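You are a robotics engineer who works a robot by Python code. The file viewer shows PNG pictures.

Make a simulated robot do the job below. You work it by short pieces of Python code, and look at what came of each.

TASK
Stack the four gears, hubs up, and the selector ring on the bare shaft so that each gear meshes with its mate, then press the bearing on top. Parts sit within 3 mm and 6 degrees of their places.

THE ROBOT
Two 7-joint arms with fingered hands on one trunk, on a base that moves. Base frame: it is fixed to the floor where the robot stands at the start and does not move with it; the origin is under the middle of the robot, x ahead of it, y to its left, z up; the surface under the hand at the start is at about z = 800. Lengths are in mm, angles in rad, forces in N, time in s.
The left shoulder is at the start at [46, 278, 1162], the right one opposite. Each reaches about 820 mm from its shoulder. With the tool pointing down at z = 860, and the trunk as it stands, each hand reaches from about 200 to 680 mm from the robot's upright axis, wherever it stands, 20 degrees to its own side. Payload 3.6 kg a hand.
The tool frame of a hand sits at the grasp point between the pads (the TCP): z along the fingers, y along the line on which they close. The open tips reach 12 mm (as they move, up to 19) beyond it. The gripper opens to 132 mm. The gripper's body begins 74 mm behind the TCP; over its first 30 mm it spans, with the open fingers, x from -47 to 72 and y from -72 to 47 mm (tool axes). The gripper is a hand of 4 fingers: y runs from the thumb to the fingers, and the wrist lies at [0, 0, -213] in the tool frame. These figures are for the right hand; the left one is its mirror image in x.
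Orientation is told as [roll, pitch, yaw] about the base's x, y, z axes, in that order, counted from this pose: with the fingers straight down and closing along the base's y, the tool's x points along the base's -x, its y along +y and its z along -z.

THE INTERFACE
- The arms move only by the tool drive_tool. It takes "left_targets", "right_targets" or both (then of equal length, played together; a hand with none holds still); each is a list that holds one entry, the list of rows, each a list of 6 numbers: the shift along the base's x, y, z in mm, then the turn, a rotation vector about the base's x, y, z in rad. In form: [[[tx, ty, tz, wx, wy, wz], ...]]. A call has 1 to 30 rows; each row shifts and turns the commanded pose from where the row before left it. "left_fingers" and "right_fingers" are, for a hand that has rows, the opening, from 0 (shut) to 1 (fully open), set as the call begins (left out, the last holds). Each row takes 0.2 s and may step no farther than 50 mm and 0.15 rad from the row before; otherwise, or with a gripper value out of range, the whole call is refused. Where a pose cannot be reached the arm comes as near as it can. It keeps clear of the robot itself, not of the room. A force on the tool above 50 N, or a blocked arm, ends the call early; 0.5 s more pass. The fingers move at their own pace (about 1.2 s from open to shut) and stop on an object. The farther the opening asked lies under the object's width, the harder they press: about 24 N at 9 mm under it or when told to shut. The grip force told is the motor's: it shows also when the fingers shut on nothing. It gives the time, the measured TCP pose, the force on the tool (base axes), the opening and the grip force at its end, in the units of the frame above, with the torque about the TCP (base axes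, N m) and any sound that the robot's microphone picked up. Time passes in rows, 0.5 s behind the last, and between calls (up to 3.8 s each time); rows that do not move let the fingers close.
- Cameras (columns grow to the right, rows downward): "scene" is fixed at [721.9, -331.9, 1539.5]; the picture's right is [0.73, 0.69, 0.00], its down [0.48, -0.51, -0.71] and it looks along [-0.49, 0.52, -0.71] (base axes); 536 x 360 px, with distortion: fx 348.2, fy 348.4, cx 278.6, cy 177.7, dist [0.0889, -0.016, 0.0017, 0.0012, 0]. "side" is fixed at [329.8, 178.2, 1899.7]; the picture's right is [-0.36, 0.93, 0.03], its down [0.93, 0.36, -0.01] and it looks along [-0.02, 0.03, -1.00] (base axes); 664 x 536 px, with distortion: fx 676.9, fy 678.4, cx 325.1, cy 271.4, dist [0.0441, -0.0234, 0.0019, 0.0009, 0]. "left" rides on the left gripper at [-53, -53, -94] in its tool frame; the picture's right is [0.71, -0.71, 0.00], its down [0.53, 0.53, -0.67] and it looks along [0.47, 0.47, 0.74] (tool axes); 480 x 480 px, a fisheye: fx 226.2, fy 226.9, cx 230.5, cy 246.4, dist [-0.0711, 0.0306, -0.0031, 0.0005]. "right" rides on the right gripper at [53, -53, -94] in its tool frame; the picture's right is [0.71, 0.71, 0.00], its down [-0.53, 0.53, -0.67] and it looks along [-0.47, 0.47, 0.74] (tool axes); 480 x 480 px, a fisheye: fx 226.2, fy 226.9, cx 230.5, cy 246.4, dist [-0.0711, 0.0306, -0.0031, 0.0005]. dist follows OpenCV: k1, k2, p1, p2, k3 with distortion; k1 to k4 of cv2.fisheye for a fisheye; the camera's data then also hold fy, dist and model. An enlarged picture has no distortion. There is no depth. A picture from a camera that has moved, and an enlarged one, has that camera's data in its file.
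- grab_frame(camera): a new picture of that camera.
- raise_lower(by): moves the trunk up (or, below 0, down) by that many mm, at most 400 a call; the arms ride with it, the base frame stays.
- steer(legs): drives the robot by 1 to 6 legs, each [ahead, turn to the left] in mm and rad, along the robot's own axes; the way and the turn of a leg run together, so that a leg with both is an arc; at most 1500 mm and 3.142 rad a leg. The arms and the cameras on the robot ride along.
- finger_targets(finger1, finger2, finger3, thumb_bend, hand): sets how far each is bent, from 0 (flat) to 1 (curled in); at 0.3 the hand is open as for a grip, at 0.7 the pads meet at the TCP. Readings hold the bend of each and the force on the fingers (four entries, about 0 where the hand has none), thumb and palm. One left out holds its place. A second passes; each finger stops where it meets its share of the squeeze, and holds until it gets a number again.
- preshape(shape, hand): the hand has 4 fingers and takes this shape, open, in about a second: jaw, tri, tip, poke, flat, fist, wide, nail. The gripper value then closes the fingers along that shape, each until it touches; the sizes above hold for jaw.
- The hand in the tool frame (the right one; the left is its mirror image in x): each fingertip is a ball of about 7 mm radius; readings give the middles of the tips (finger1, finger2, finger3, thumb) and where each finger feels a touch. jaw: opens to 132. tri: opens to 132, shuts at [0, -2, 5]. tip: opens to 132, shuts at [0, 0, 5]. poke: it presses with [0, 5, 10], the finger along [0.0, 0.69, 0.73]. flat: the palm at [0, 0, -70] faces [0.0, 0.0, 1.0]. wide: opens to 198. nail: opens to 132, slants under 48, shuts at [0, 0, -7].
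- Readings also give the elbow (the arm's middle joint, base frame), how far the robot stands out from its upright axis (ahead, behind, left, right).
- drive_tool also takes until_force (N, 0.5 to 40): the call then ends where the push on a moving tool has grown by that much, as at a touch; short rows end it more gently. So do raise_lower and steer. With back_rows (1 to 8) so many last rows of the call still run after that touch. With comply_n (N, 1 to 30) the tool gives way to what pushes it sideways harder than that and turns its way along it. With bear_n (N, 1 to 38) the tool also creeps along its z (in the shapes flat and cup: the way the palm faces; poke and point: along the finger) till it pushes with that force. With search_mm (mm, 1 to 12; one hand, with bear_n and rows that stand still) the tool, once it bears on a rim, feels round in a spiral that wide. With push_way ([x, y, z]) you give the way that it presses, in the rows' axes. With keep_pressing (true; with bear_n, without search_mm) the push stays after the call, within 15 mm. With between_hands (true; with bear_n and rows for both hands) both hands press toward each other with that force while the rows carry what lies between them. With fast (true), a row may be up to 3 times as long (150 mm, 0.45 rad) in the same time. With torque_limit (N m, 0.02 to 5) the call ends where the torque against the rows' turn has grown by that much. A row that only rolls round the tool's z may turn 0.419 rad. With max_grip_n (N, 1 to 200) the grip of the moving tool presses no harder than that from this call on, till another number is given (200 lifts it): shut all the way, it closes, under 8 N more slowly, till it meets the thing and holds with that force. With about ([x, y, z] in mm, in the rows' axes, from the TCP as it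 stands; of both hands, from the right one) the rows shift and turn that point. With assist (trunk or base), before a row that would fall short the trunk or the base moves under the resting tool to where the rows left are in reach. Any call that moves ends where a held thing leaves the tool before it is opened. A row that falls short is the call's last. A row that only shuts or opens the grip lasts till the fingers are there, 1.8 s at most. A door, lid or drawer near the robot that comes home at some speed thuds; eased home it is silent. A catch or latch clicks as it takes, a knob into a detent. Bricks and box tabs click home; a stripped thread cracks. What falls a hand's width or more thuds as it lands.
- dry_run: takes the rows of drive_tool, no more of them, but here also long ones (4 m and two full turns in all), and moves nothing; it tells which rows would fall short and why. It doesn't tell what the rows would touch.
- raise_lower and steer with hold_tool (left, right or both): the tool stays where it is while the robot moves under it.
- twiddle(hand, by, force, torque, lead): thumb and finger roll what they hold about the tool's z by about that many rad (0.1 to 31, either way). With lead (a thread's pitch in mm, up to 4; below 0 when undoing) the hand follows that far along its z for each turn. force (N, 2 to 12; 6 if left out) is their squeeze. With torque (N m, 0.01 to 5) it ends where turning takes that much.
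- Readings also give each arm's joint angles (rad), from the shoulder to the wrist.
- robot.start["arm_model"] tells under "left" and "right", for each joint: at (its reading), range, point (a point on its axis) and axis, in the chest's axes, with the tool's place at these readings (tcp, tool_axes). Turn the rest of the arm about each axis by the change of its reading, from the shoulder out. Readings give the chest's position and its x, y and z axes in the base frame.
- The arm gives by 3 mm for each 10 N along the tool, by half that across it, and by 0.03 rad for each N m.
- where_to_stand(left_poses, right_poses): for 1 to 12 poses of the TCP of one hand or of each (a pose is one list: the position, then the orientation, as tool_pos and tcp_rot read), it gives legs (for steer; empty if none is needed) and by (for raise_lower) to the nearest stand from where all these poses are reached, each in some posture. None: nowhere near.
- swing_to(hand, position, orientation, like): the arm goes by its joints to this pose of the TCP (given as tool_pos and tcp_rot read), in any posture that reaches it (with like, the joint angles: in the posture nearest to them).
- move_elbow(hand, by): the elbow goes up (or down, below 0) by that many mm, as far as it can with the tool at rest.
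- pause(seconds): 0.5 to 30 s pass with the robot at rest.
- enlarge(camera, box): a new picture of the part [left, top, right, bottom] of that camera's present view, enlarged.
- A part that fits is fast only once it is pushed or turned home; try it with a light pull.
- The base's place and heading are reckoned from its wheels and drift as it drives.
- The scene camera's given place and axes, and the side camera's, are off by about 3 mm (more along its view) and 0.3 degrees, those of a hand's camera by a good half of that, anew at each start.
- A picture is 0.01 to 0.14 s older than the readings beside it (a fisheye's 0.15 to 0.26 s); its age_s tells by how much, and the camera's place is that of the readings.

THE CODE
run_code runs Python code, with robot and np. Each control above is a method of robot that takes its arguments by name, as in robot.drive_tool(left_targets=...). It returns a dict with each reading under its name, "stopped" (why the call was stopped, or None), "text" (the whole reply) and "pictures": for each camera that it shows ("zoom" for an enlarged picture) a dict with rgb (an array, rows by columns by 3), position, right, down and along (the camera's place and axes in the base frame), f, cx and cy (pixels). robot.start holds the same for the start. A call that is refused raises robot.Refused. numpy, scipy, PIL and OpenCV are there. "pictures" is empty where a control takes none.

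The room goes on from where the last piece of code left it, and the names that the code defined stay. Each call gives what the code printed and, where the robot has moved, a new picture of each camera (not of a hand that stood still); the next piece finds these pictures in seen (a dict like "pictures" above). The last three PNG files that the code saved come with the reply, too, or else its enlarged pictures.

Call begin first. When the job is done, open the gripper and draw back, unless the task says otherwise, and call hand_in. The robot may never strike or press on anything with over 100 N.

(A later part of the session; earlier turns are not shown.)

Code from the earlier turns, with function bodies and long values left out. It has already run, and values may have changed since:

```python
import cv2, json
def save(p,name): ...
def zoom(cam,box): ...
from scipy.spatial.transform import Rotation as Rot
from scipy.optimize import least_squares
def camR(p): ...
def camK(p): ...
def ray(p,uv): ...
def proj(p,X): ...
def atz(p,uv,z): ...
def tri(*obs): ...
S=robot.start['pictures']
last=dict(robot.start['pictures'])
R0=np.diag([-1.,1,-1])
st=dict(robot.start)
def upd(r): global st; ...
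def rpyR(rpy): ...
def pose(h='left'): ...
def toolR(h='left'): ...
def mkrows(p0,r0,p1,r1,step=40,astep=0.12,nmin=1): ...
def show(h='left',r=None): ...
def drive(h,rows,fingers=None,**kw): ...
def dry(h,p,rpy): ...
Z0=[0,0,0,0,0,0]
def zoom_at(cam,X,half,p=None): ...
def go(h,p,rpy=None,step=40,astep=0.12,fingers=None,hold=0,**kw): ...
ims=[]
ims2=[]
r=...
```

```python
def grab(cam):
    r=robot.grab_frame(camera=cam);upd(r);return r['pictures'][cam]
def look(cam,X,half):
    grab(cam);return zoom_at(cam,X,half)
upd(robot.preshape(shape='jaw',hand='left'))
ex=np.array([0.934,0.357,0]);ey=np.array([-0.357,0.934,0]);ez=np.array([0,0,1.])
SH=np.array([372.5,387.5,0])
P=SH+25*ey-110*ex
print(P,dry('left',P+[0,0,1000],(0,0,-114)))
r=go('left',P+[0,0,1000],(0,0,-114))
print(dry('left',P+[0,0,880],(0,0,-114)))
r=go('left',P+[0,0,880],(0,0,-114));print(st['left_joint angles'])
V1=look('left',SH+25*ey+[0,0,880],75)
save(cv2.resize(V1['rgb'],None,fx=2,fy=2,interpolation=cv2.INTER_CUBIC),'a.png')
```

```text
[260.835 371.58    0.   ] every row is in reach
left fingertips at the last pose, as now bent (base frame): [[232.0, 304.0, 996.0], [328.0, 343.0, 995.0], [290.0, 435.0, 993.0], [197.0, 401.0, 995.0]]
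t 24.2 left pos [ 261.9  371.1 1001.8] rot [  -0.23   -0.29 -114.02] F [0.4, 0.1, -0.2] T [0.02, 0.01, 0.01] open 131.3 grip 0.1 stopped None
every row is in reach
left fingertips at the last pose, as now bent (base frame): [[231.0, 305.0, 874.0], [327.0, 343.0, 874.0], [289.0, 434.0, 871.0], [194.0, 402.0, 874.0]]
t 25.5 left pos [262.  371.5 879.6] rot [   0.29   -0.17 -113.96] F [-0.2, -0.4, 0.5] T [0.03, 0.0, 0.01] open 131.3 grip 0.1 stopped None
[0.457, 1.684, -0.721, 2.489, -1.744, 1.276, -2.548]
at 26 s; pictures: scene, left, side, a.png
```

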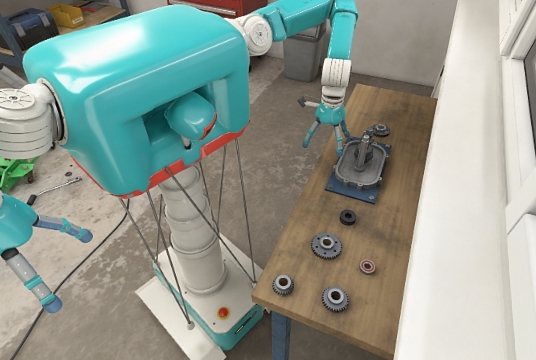

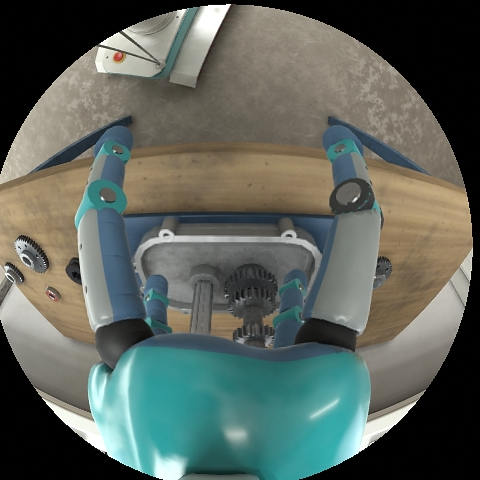

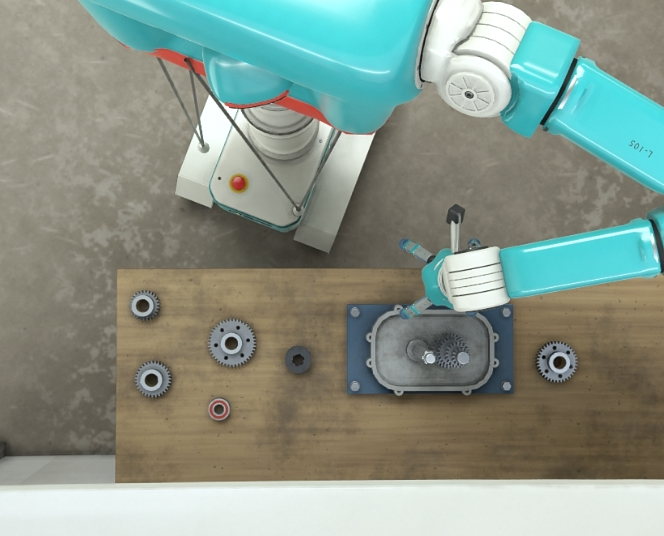

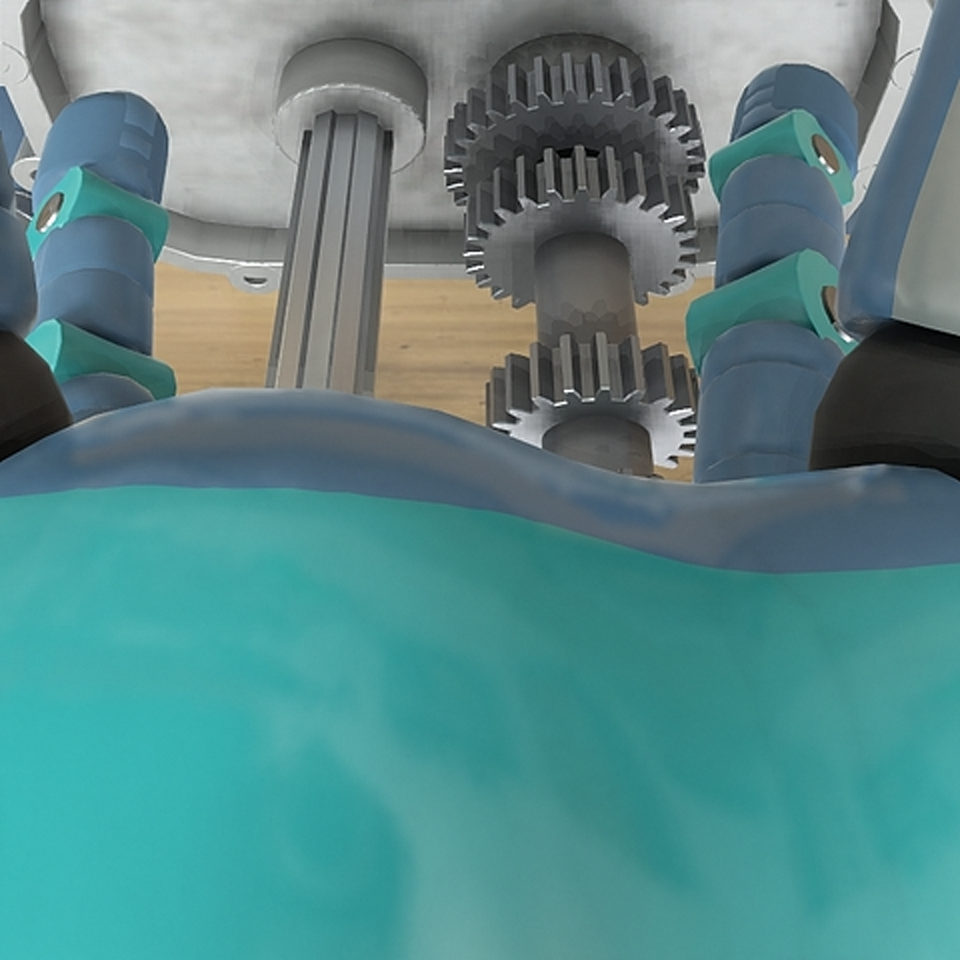

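```python
def ortho(p,O,u,v,w,h,s=8):
    # image whose right is u, up is v, centred at O ; w,h in mm ; s px/mm
    a=(np.arange(int(w*s))+.5)/s-w/2; b=h/2-(np.arange(int(h*s))+.5)/s
    A,B=np.meshgrid(a,b)
    X=np.array(O,float)+A[...,None]*np.array(u,float)+B[...,None]*np.array(v,float)
    uv=proj(p,X.reshape(-1,3)).reshape(len(b),len(a),2).astype(np.float32)
    return cv2.remap(p['rgb'],uv[...,0],uv[...,1],cv2.INTER_CUBIC)
r=go('left',P+[0,0,935],(0,0,-114))
V2=look('left',SH+25*ey+[0,0,875],65)
im=ortho(V2,SH+25*ey+[0,0,880],-ey,ez,130,150,7)
for z in range(810,951,10):
    y=int((955-z)*7);cv2.line(im,(0,y),(40,y),(255,0,0),1);cv2.putText(im,str(z),(42,y+4),0,0.45,(255,0,0),1)
save(im,'a.png')
```

```text
t 26.6 left pos [258.  372.3 933.2] rot [  -0.17    0.23 -113.96] F [0.6, 1.3, -0.2] T [0.0, -0.01, 0.0] open 131.3 grip 0.0 stopped None
at 27 s; pictures: scene, left, side, a.png
```

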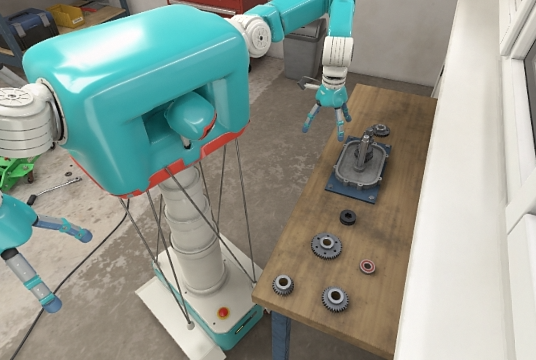

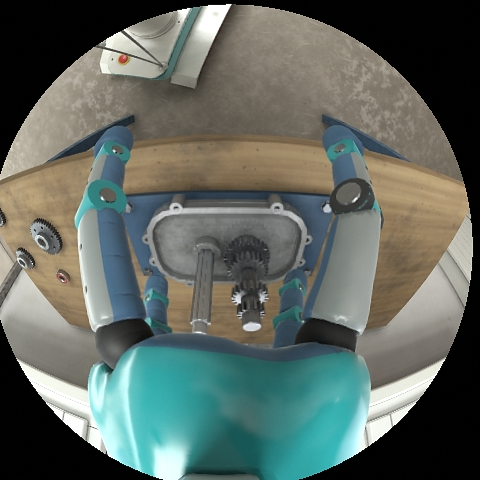

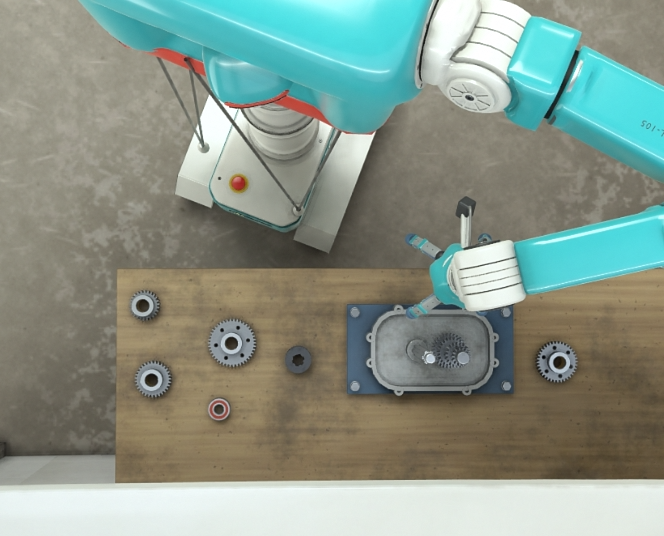

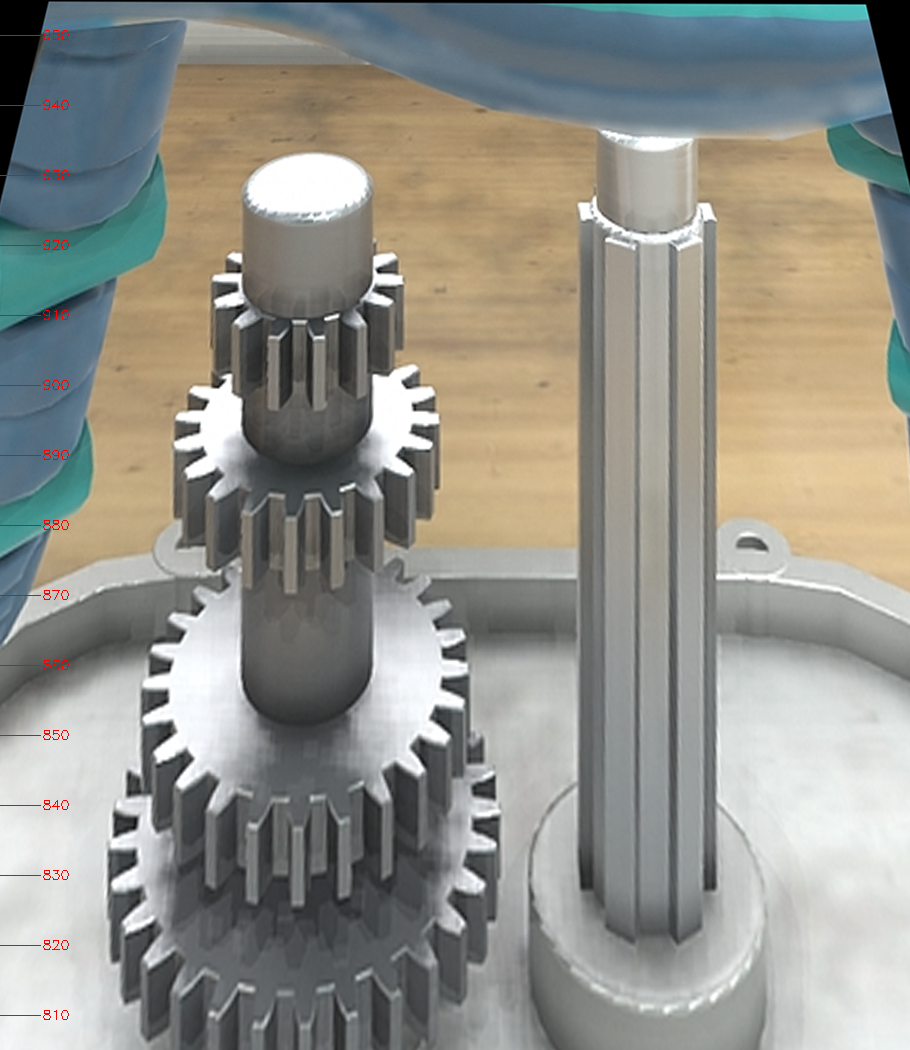

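```python
def pause(s):
    return upd(robot.pause(seconds=s))
pause(1.0);show();pause(1.0);show()
CAL=[]
def snap(X,half,tag,lst=CAL):
    z=look('left',X,half)
    z['tp']=np.array(st['left_tool_pos']);z['tr']=np.array(st['left_tcp_rot']);z['tag']=tag
    lst.append(z);return z
go('left',P+[0,0,1000],(0,0,-114))
ims=[]
for yaw in [-114,-69,-24,21,66]:
    go('left',SH+[0,0,985],(0,0,yaw),hold=2)
    z=snap(SH+20*ey+[0,0,932],70,'shaft')
    ims.append(z['rgb'])
    print(z['f'],(z['position']-z['tp'])@toolR(), camR(z)@toolR())
save(np.vstack([np.hstack(ims[:3]),np.hstack(ims[3:]+[ims[0]*0])]),'a.png')
```

```text
t 27.6 left pos [258.  372.3 933.1] rot [  -0.17    0.23 -113.96] F [0.4, 0.4, -1.3] T [0.01, -0.01, 0.01] open 131.3 grip 0.1 stopped None
t 28.6 left pos [258.  372.3 933.1] rot [  -0.17    0.23 -113.96] F [0.2, -0.5, 0.3] T [0.0, -0.03, 0.01] open 131.3 grip 0.0 stopped None
t 29.6 left pos [ 261.6  373.2 1002.6] rot [  -0.17    0.23 -113.96] F [-0.4, -0.3, 0.1] T [0.0, -0.01, -0.02] open 131.3 grip 0.1 stopped None
t 31.3 left pos [373.6 386.1 982.4] rot [   0.17   -0.29 -114.02] F [-0.5, 0.2, 0.6] T [0.0, -0.02, 0.0] open 131.3 grip 0.1 stopped None
624.5 [-54.607 -53.653 -93.29 ] [[ 0.707 -0.707  0.001]
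 [ 0.527  0.525 -0.668]
 [ 0.472  0.473  0.744]]
t 33.6 left pos [370.6 386.8 986.7] rot [ -0.23   0.23 -69.33] F [-0.3, 0.2, 1.1] T [0.02, -0.04, 0.02] open 131.3 grip 0.0 stopped None
664.0 [-53.724 -53.593 -92.302] [[ 0.705 -0.709 -0.   ]
 [ 0.526  0.524 -0.67 ]
 [ 0.475  0.472  0.743]]
t 35.9 left pos [374.1 385.9 985.1] rot [  0.06  -0.17 -24.01] F [-0.3, -0.3, 0.4] T [0.03, 0.0, 0.03] open 131.3 grip 0.0 stopped None
678.1 [-50.871 -52.799 -92.001] [[ 0.706 -0.708 -0.   ]
 [ 0.527  0.525 -0.669]
 [ 0.473  0.472  0.744]]
t 38.2 left pos [372.1 389.3 985. ] rot [ 0.29  0.4  21.31] F [-0.6, -0.1, -0.1] T [-0.02, 0.0, -0.01] open 131.3 grip 0.1 stopped None
658.5 [-53.377 -53.351 -94.144] [[ 0.708 -0.707  0.   ]
 [ 0.525  0.526 -0.669]
 [ 0.473  0.474  0.743]]
t 40.5 left pos [372.2 388.6 985.5] rot [-0.06 -0.46 66.  ] F [-0.9, -0.5, 0.1] T [0.02, 0.0, 0.01] open 131.3 grip 0.1 stopped None
622.5 [-51.667 -54.487 -93.135] [[ 0.706 -0.708  0.002]
 [ 0.527  0.524 -0.669]
 [ 0.472  0.473  0.744]]
at 40 s; pictures: scene, left, side, a.png
```

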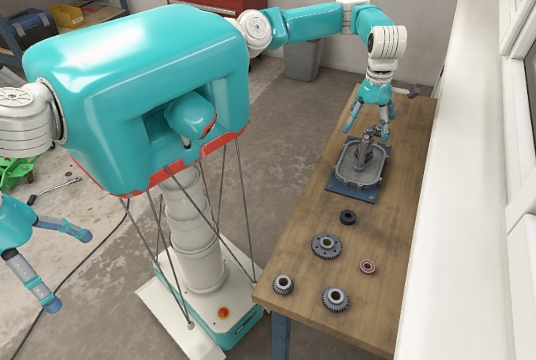

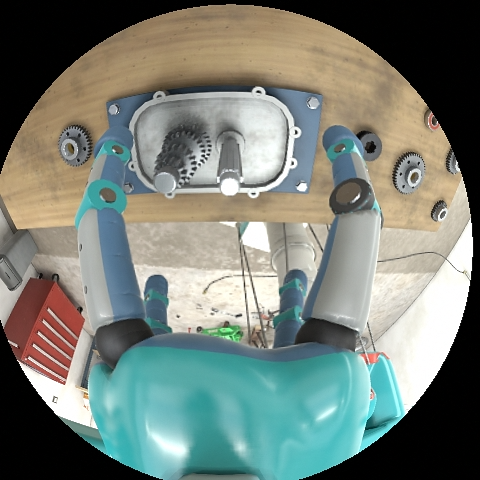

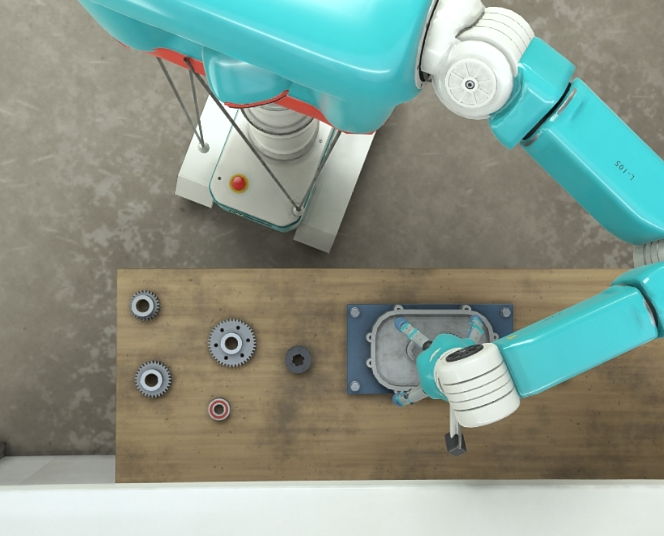

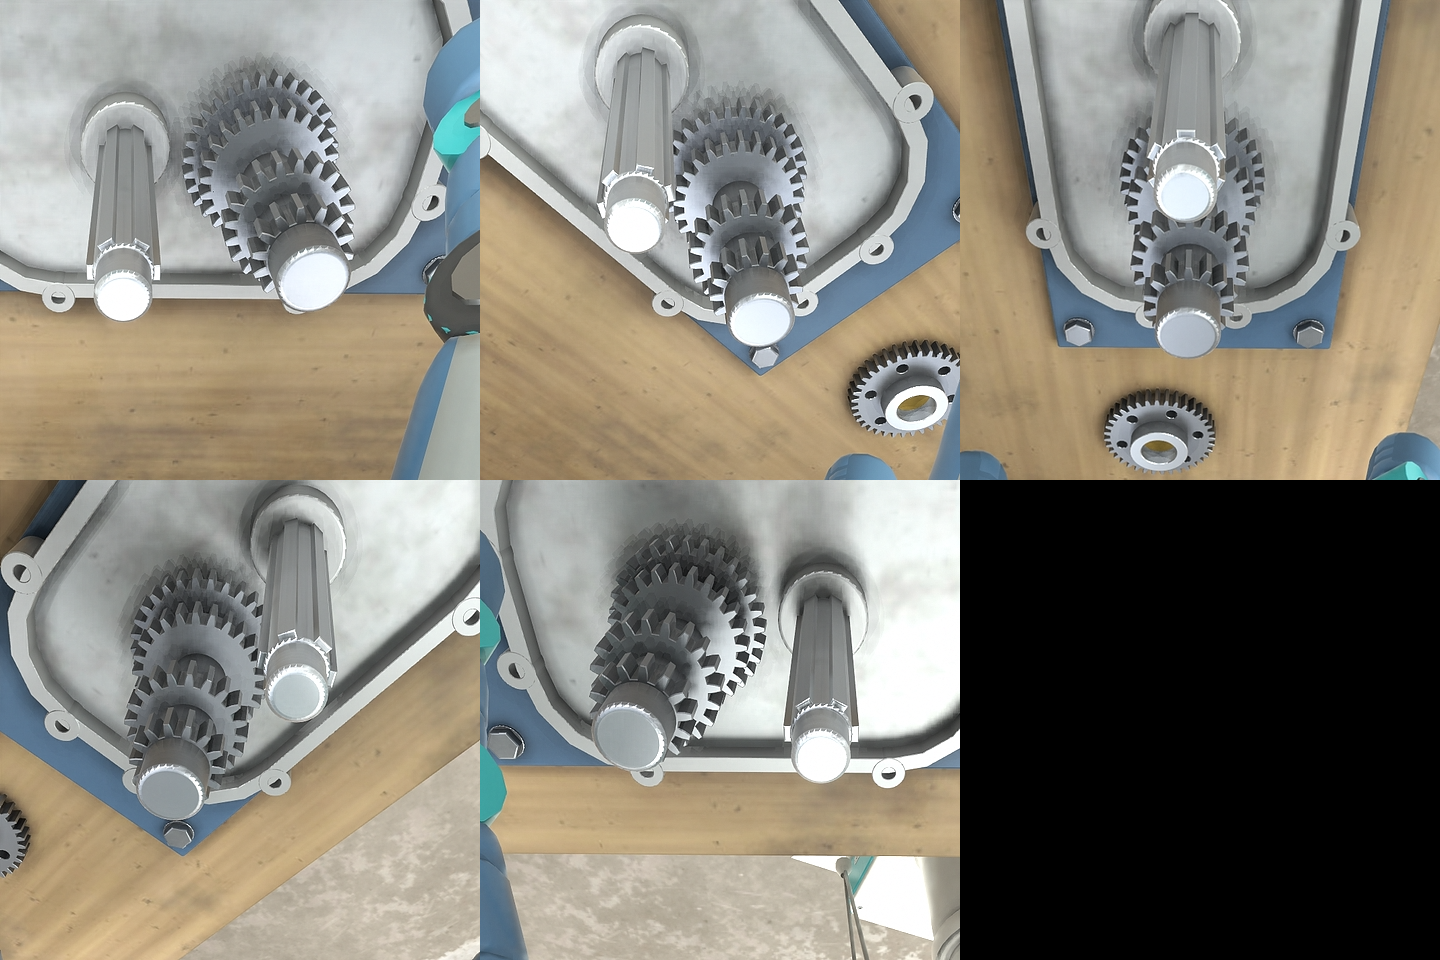

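```python
X_=np.array([1.,0,0]);Y_=np.array([0,1.,0])
rows=[]
for zz,C in [(938,SH),(925,SH),(829,SH)]:
    rows.append(np.hstack([ortho(z,C+[0,0,zz],X_,Y_,40,40,7) for z in CAL]))
rows.append(np.hstack([ortho(z,SH+49*ey+[0,0,928],X_,Y_,40,40,7) for z in CAL]))
im=np.vstack(rows).copy()
for i in range(4):
    for j in range(5):
        cv2.drawMarker(im,(140+280*j,140+280*i),(255,0,0),cv2.MARKER_CROSS,14,1)
save(im,'a.png')
```

```text
at 40 s; pictures: a.png
```

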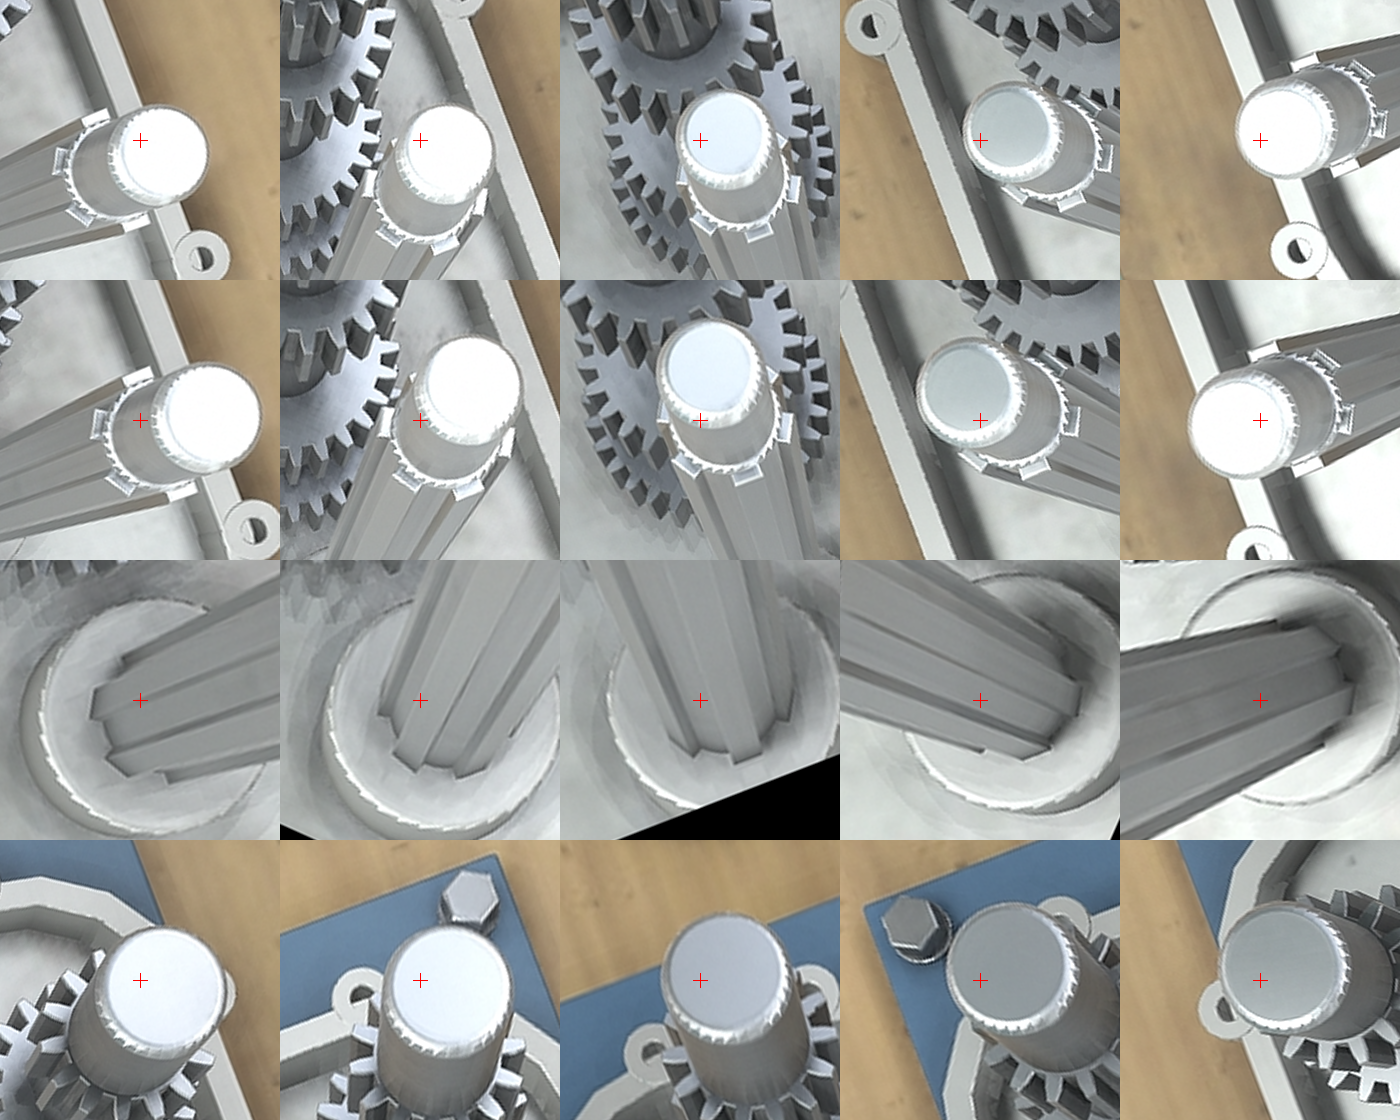

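```python
SH=np.array([376.,387.6,0])
cmd={'left':list(pose('left')),'right':list(pose('right'))}
cmd['left']=[np.array([372.4,388.0,985.3]),rpyR(np.radians([-0.06,-0.46,66]))]
RES=[]
def drive(h,rows,fingers=None,**kw):
    a={h+'_targets':[[list(map(float,x)) for x in rows]]}
    if fingers is not None: a[h+'_fingers']=float(fingers)
    r=upd(robot.drive_tool(**a,**kw))
    special=r['stopped'] or any(k in kw for k in('bear_n','comply_n','search_mm','about'))
    if special: cmd[h]=list(pose(h))
    else:
        for x in rows:
            cmd[h][0]=cmd[h][0]+np.array(x[:3]);cmd[h][1]=Rot.from_rotvec(x[3:])*cmd[h][1]
        p,q=pose(h)
        if h=='left': RES.append(np.r_[p-cmd[h][0],np.degrees((q*cmd[h][1].inv()).as_rotvec())])
    return r
def go(h,p,rpy=None,step=40,astep=0.12,fingers=None,hold=1,quiet=False,**kw):
    p0,r0=cmd[h]
    r1=r0 if rpy is None else (rpy if isinstance(rpy,Rot) else rpyR(np.radians(rpy)))
    rows=mkrows(p0,r0,p,r1,step,astep)+[Z0]*hold
    r=None
    while rows:
        r=drive(h,rows[:30],fingers=fingers,**kw);rows=rows[30:]
        if r['stopped']: break
    if not quiet: show(h)
    return r
def dry(h,p,rpy):
    p0,r0=cmd[h]
    return robot.dry_run(**{h+'_targets':[mkrows(p0,r0,p,rpyR(np.radians(rpy)),step=100,astep=0.3)]})['text'].split('\nleft fing')[0]
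T=[]
P0=SH+[0,0,975]
offs=[(0,0,0),(1,0,0),(2,0,0),(2,1,0),(2,2,0),(0,0,0),(0,0,-2),(0,0,-5),(0,0,0),(20,0,10),(0,0,0),(-20,20,10),(0,0,0)]
for o in offs:
    go('left',P0+o,(0,0,66),quiet=True)
    z=snap(SH+22*ey+[0,0,932],55,'rep',T);z['cmd']=cmd['left'][0].copy()
    print(o,RES[-1],z['position']-z['cmd'],st['left_joint angles'])
```

```text
(0, 0, 0) [ 0.2   -0.2   -0.1    0.076  0.029  0.005] [69.5 25.9 92.5] [0.756, 1.442, -0.546, 2.082, -1.525, 1.71, 0.382]
(1, 0, 0) [ 0.2   -0.5   -0.6    0.076  0.029  0.005] [71.2 24.5 92.6] [0.761, 1.436, -0.55, 2.079, -1.527, 1.714, 0.382]
(2, 0, 0) [-1.    -1.     0.     0.076  0.029  0.005] [70.1 26.  92.4] [0.763, 1.435, -0.55, 2.075, -1.527, 1.716, 0.382]
(2, 1, 0) [-1.1   -0.5    0.3    0.076  0.029  0.005] [71.2 25.4 92.7] [0.763, 1.436, -0.548, 2.075, -1.527, 1.716, 0.38]
(2, 2, 0) [ 0.4   -1.3   -0.3    0.076  0.029  0.005] [71.7 24.9 92.3] [0.761, 1.436, -0.55, 2.072, -1.527, 1.714, 0.377]
(0, 0, 0) [ 1.3   -2.4    0.5    0.076  0.029  0.005] [71.3 24.8 92.2] [0.761, 1.436, -0.548, 2.08, -1.525, 1.714, 0.386]
(0, 0, -2) [ 0.5   -2.4    1.     0.076  0.029  0.005] [70.7 25.9 92.4] [0.757, 1.436, -0.55, 2.082, -1.531, 1.71, 0.386]
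(0, 0, -5) [ 0.3   -1.2    0.7    0.076  0.029  0.005] [70.3 24.9 92.8] [0.752, 1.433, -0.553, 2.08, -1.538, 1.705, 0.384]
(0, 0, 0) [-0.1   -1.2    0.1    0.076  0.029  0.005] [70.6 24.6 91.6] [0.761, 1.436, -0.548, 2.08, -1.525, 1.714, 0.386]
(20, 0, 10) [ 1.1   -2.4    0.2    0.076  0.029  0.005] [71.2 25.7 90.4] [0.827, 1.384, -0.571, 2.002, -1.539, 1.763, 0.36]
(0, 0, 0) [ 1.2   -1.4   -1.1    0.076  0.029  0.005] [69.8 23.7 91.2] [0.759, 1.435, -0.55, 2.082, -1.529, 1.712, 0.387]
(-20, 20, 10) [-0.2   -2.2    0.9   -0.029  0.076  0.005] [70.4 23.5 92.3] [0.681, 1.559, -0.485, 2.122, -1.459, 1.662, 0.337]
(0, 0, 0) [ 0.    -1.6    0.     0.076  0.029  0.005] [70.7 23.4 92.1] [0.759, 1.435, -0.546, 2.086, -1.527, 1.716, 0.393]
at 52 s; pictures: scene, left, side, 109_zoom.png, 112_zoom.png, 115_zoom.png
```

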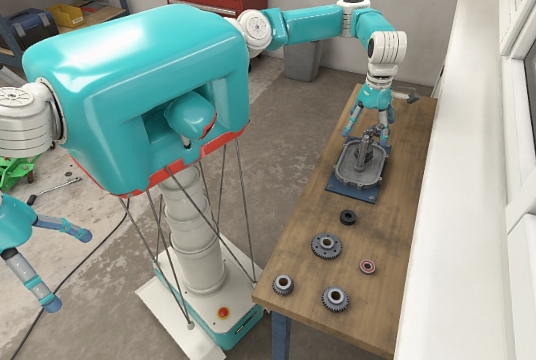

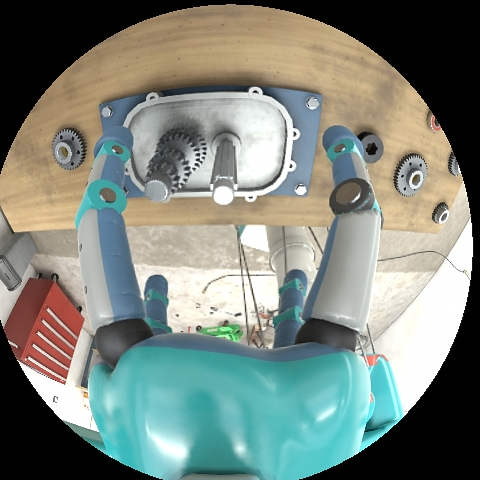

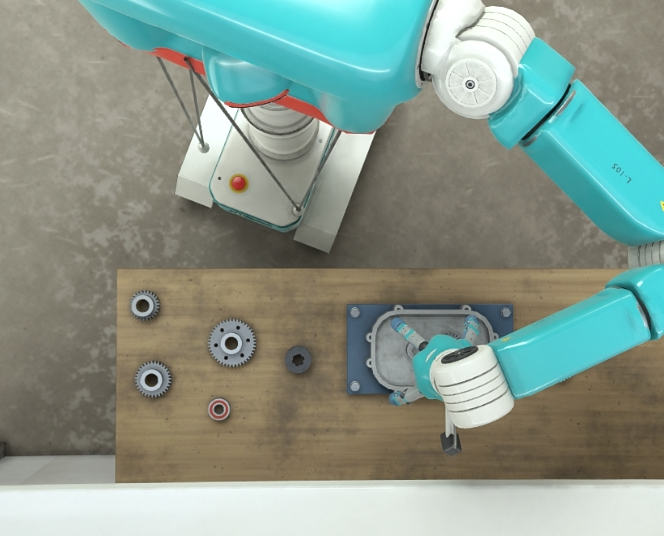

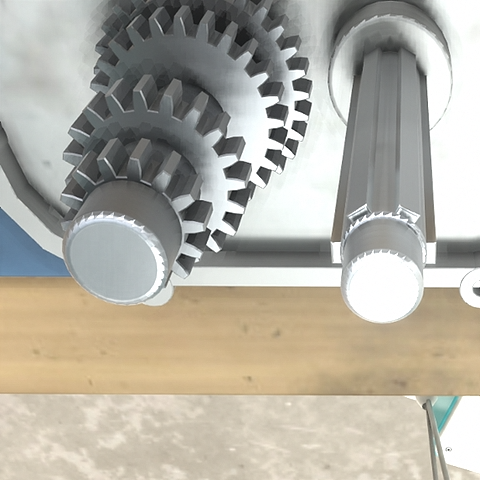

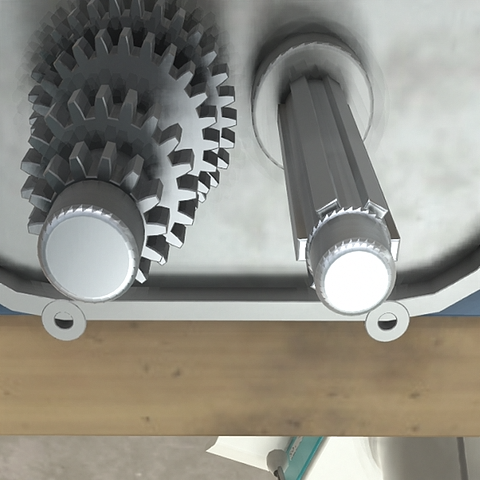

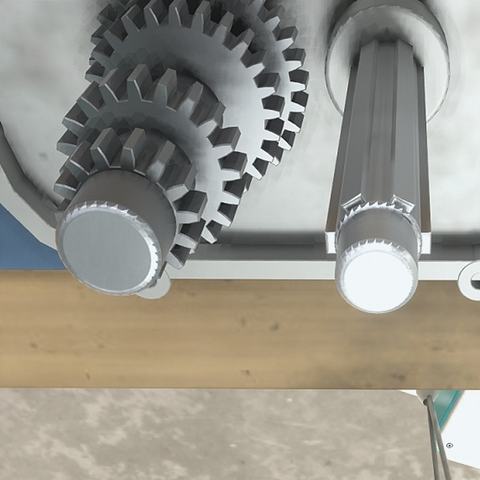

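```python
CAMT=np.mean([(z['position']-z['tp'])@(rpyR(z['tr']).as_matrix()@R0) for z in CAL+T],axis=0)
CAMR=np.mean([camR(z)@(rpyR(z['tr']).as_matrix()@R0) for z in CAL+T],axis=0)
u,_,vt=np.linalg.svd(CAMR);CAMR=u@vt
print(CAMT,CAMR)
def withpose(z,p,r):
    Rt=r.as_matrix()@R0
    q=dict(z);q['position']=np.array(p)+Rt@CAMT
    M=CAMR@Rt.T
    q['right'],q['down'],q['along']=M
    return q
def shift(a,b,m):
    g=lambda x:cv2.GaussianBlur(cv2.cvtColor(x,cv2.COLOR_RGB2GRAY),(0,0),1.5).astype(np.float32)
    a=g(a);b=g(b)
    res=cv2.matchTemplate(b,a[m:-m,m:-m],cv2.TM_CCOEFF_NORMED)
    y,x=np.unravel_index(res.argmax(),res.shape)
    return np.array([x-m,-(y-m)])
r66=rpyR(np.radians([0,0,66]))
for o,z in zip(offs,T):
    q=withpose(z,z['cmd'],r66);q0=withpose(T[0],T[0]['cmd'],r66)
    out=[]
    for C in [SH+[0,0,938],SH+49*ey+[0,0,928],SH+[0,0,829]]:
        w=24 if C[2]>900 else 40
        out.append(shift(ortho(q0,C,X_,Y_,w,w,20),ortho(q,C,X_,Y_,w,w,20),70)/20)
    print(o,*out,(z['position']-q['position']).round(1),(z['tp']-z['cmd']).round(1))
```

```text
[-52.762 -53.587 -92.272] [[ 0.707 -0.707  0.001]
 [ 0.525  0.524 -0.67 ]
 [ 0.473  0.474  0.742]]
(0, 0, 0) [0. 0.] [0. 0.] [0. 0.] [-0.9 -0.5  0.2] [ 0.2 -0.2 -0.1]
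(1, 0, 0) [-0.15  0.15] [-0.35  0.1 ] [-0.5  0.1] [ 0.8 -1.9  0.3] [ 0.2 -0.5 -0.6]
(2, 0, 0) [0.35 0.1 ] [0.2  0.05] [-0.05  0.  ] [-0.3 -0.4  0.1] [-1. -1.  0.]
(2, 1, 0) [0.65 0.65] [0.5  0.45] [-0.2   0.35] [ 0.8 -1.   0.4] [-1.1 -0.5  0.3]
(2, 2, 0) [0.3 0.7] [0.15 0.65] [-0.35  0.35] [ 1.3 -1.5  0. ] [ 0.4 -1.3 -0.3]
(0, 0, 0) [-0.5  0.9] [-0.5   0.75] [-0.9  0.9] [ 0.9 -1.6 -0.1] [ 1.3 -2.4  0.5]
(0, 0, -2) [-0.3   0.65] [-0.45  0.5 ] [-0.75  0.55] [ 0.3 -0.5  0.1] [ 0.5 -2.4  1. ]
(0, 0, -5) [-0.75  0.8 ] [-0.8   0.55] [-1.3  0.7] [-0.1 -1.5  0.5] [ 0.3 -1.2  0.7]
(0, 0, 0) [-0.6  0.8] [-0.6  0.7] [-0.85  0.85] [ 0.2 -1.8 -0.7] [-0.1 -1.2  0.1]
(20, 0, 10) [-0.95  0.55] [-1.05  0.7 ] [-1.65  0.7 ] [ 0.8 -0.7 -1.9] [ 1.1 -2.4  0.2]
(0, 0, 0) [-0.85  0.8 ] [-0.9  0.9] [-1.1   0.85] [-0.6 -2.7 -1.1] [ 1.2 -1.4 -1.1]
(-20, 20, 10) [0.75 2.25] [1.2 3.5] [0.3 1.6] [-0.  -2.9  0. ] [-0.2 -2.2  0.9]
(0, 0, 0) [-0.05  2.4 ] [0.15 2.35] [-0.1   2.55] [ 0.3 -3.  -0.2] [ 0.  -1.6  0. ]
at 52 s; pictures: none, as the robot has not moved
```

```python
def plane(p,a,b):
    n=np.cross(ray(p,a),ray(p,b));n/=np.linalg.norm(n);return n,n@p['position']
n1,d1=plane(S['side'],(150,484),(640,479))
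for uv in [(438,95),(420,200),(394,355)]:
    d=ray(S['scene'],uv);o=S['scene']['position'];X=o+d*(d1-n1@o)/(n1@d);print(X,(X-SH)@ex)
for n,p in dict(g2=(561,13,0),br=(569,127,0)).items(): print(n,(np.array(p)-SH)@ex)
go('left',SH+[0,0,1010],(0,0,66))
go('left',[440,150,1000],(0,0,-24))
print(dry('left',(460,-42,880),(0,0,-24)))
go('left',[460,-42,960],(0,0,-24))
go('left',[460,-42,880],(0,0,-24),fingers=0.7)
G=[]
z=snap([460,-42,812],45,'g1',G)
save(ortho(z,[460,-42,820],X_,Y_,70,70,10),'a.png');save(z,'b.png')
```

```text
[444.797 617.701 994.915] 146.4020683586025
[597.602 233.774 979.774] 152.06003861378963
[714.073 -84.72  999.946] 147.14173625075176
g2 39.05780000000002
br 87.2278
t 53.1 left pos [ 376.4  384.1 1009.3] rot [ 0.06 -0.06 66.  ] F [0.0, -0.3, 0.9] T [0.01, 0.01, 0.01] open 131.3 grip 0.0 stopped None
t 56.6 left pos [ 441.6  147.3 1000.7] rot [  0.06   0.29 -24.12] F [0.0, 0.5, -0.5] T [0.06, 0.01, 0.02] open 131.3 grip 0.2 stopped None
every row is in reach
t 58.3 left pos [461.  -42.7 959.5] rot [  0.23   0.23 -24.06] F [-0.5, 0.3, -0.7] T [0.0, 0.02, 0.02] open 131.3 grip 0.1 stopped None
t 59.6 left pos [461.2 -44.5 879.5] rot [  0.11   0.23 -24.06] F [0.0, -0.7, 0.0] T [0.02, 0.01, -0.01] open 87.8 grip 0.1 stopped None
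at 60 s; pictures: scene, left, side, a.png, b.png
```

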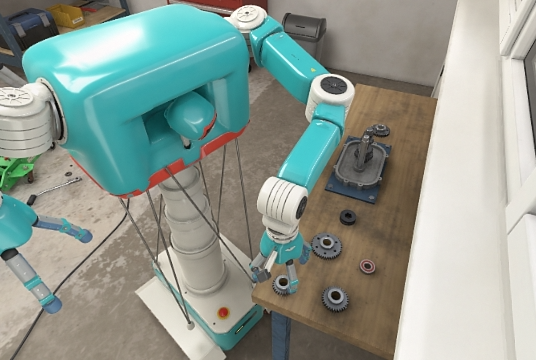

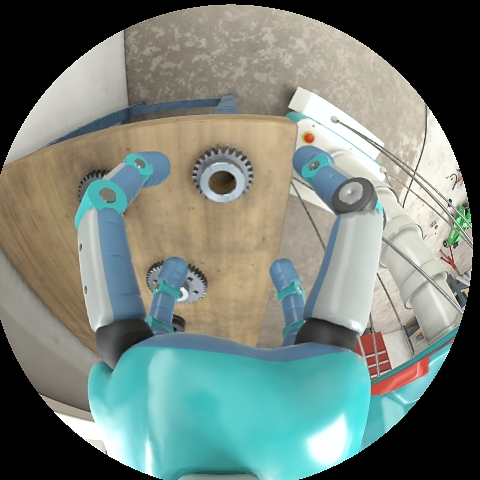

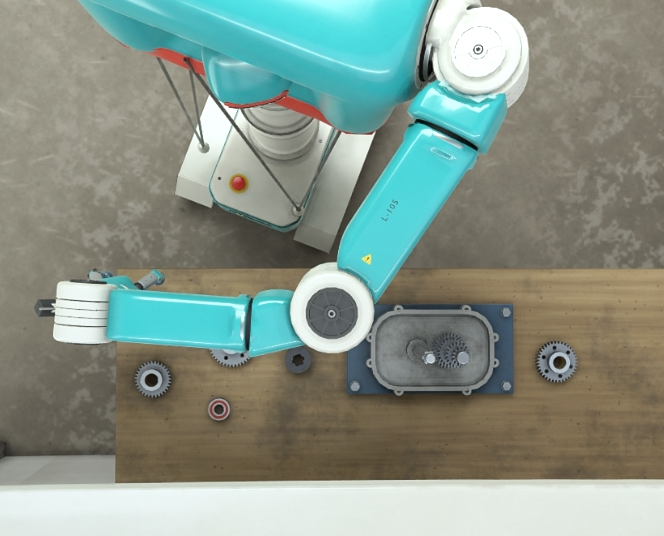

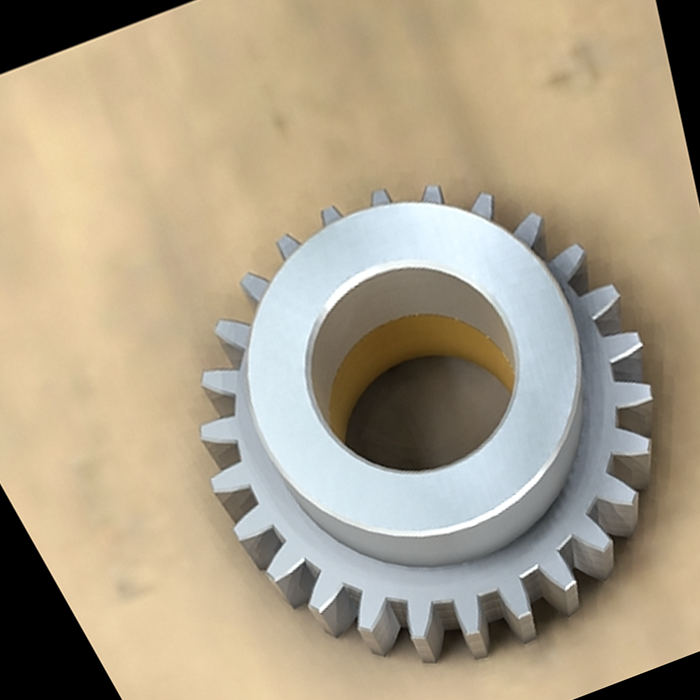

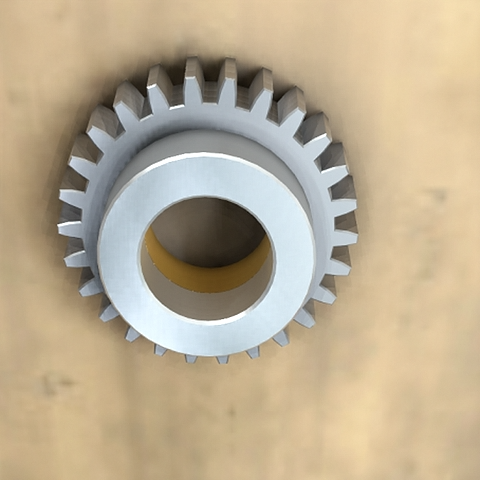

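```python
from scipy.ndimage import map_coordinates, gaussian_filter1d
def basis(n):
    n=np.array(n,float);n/=np.linalg.norm(n);u=X_-n*n[0];u/=np.linalg.norm(u);return u,np.cross(n,u),n
def edgepts(p,C,R,d,sign=0,n=(0,0,1),angs=None,chan=None,thr=2.0):
    u,v,n=basis(n)
    angs=np.arange(0,360,4) if angs is None else np.array(angs)
    g=p['rgb'].astype(float)
    g=g.mean(2) if chan is None else g@np.array(chan,float)
    rs=np.arange(-d,d+1e-6,0.04)+R
    out=[]
    for a in np.radians(angs):
        e=np.cos(a)*u+np.sin(a)*v
        uv=proj(p,np.array(C)+rs[:,None]*e)
        if uv.min()<1 or uv[:,0].max()>g.shape[1]-2 or uv[:,1].max()>g.shape[0]-2: continue
        pr=gaussian_filter1d(map_coordinates(g,[uv[:,1],uv[:,0]],order=1),2.5,order=1,mode='nearest')*2.5
        s=np.abs(pr) if sign==0 else sign*pr
        i=s.argmax()
        if s[i]>thr and 0<i<len(rs)-1: out.append(uv[i])
    return np.array(out).reshape(-1,2)
def planeint(p,uv,C,n):
    d=np.atleast_2d(ray(p,uv));o=p['position'];n=np.array(n,float)
    return o+d*(((np.array(C)-o)@n)/(d@n))[:,None]
def fitcirc(p,C,circs,n=(0,0,1),free='xyz',ds=(2.0,0.8,0.5),verbose=False):
    # circs: list of dict(R,sign,dz,angs,chan); free: xy / xyz / xyzn / xyR
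    C=np.array(C,float);n=np.array(n,float);Rs=[c['R'] for c in circs]
    for d in ds:
        pts=[edgepts(p,C+n*c.get('dz',0),R,d,c.get('sign',0),n,c.get('angs'),c.get('chan'),c.get('thr',2.0)) for c,R in zip(circs,Rs)]
        def unpack(x):
            C2=C+np.r_[x[:2],x[2] if 'z' in free else 0]
            n2=n+(np.r_[x[3:5],0] if 'n' in free else 0);n2=n2/np.linalg.norm(n2)
            R2=np.array(Rs)+(x[5:] if 'R' in free else 0)
            return C2,n2,R2
        def res(x):
            C2,n2,R2=unpack(x)
            return np.concatenate([np.linalg.norm(planeint(p,q,C2+n2*c.get('dz',0),n2)-C2-n2*c.get('dz',0),axis=1)-R for q,R,c in zip(pts,R2,circs) if len(q)]+[x*1e-4])
        s=least_squares(res,np.zeros(5+len(circs)),loss='cauchy',f_scale=d/8)
        C,n,Rs=unpack(s.x)
    r=s.fun[:-len(s.x)]
    return dict(C=C,n=n,R=Rs,pts=pts,inl=float(np.mean(np.abs(r)<0.12)),npts=len(r),med=float(np.median(np.abs(r))))
def drawfit(p,f,scale=2):
    im=cv2.resize(p['rgb'],None,fx=scale,fy=scale,interpolation=cv2.INTER_CUBIC)
    for q in f['pts']:
        for u,v in q: cv2.circle(im,(int((u+.5)*scale),int((v+.5)*scale)),1,(255,0,0),-1)
    return im
HUB=[dict(R=16.8,sign=-1),dict(R=10.5,sign=1)]
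f=fitcirc(G[0],[466.3,-43.9,820],HUB,free='xyR');print({k:v for k,v in f.items() if k!='pts'})
ims=[drawfit(G[0],f,1)]
for yaw,zz in [(-69,870),(-114,870),(21,870),(66,870),(66,850)]:
    go('left',[465,-43,zz],(0,0,yaw),quiet=True,astep=0.15)
    z=snap([466,-44,815],45,'g1',G)
    f=fitcirc(z,[466,-44,820],HUB,free='xyR',ds=(3,2,0.8,.5));print(yaw,{k:v for k,v in f.items() if k!='pts'})
    ims.append(drawfit(z,f,1))
save(np.vstack([np.hstack(ims[:3]),np.hstack(ims[3:])]),'a.png')
```

```text
{'C': array([466.34 , -43.967, 820.   ]), 'n': array([0., 0., 1.]), 'R': array([16.706, 10.201]), 'inl': 0.8888888888888888, 'npts': 180, 'med': 0.027640008062633115}
-69 {'C': array([465.803, -45.63 , 820.   ]), 'n': array([0., 0., 1.]), 'R': array([16.66 , 10.309]), 'inl': 0.6277777777777778, 'npts': 180, 'med': 0.06630787763127266}
-114 {'C': array([464.023, -45.67 , 820.   ]), 'n': array([0., 0., 1.]), 'R': array([16.649, 10.313]), 'inl': 0.7055555555555556, 'npts': 180, 'med': 0.07333788720499257}
21 {'C': array([467.126, -43.582, 820.   ]), 'n': array([0., 0., 1.]), 'R': array([16.625, 10.357]), 'inl': 0.5333333333333333, 'npts': 180, 'med': 0.10494529274999831}
66 {'C': array([466.591, -40.145, 820.   ]), 'n': array([0., 0., 1.]), 'R': array([16.451, 10.693]), 'inl': 0.9213483146067416, 'npts': 178, 'med': 0.024669235173842452}
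66 {'C': array([466.703, -45.221, 820.   ]), 'n': array([0., 0., 1.]), 'R': array([15.391, 10.5  ]), 'inl': 1.0, 'npts': 1, 'med': 1.4698642303301312e-10}
at 69 s; pictures: scene, left, side, a.png
```

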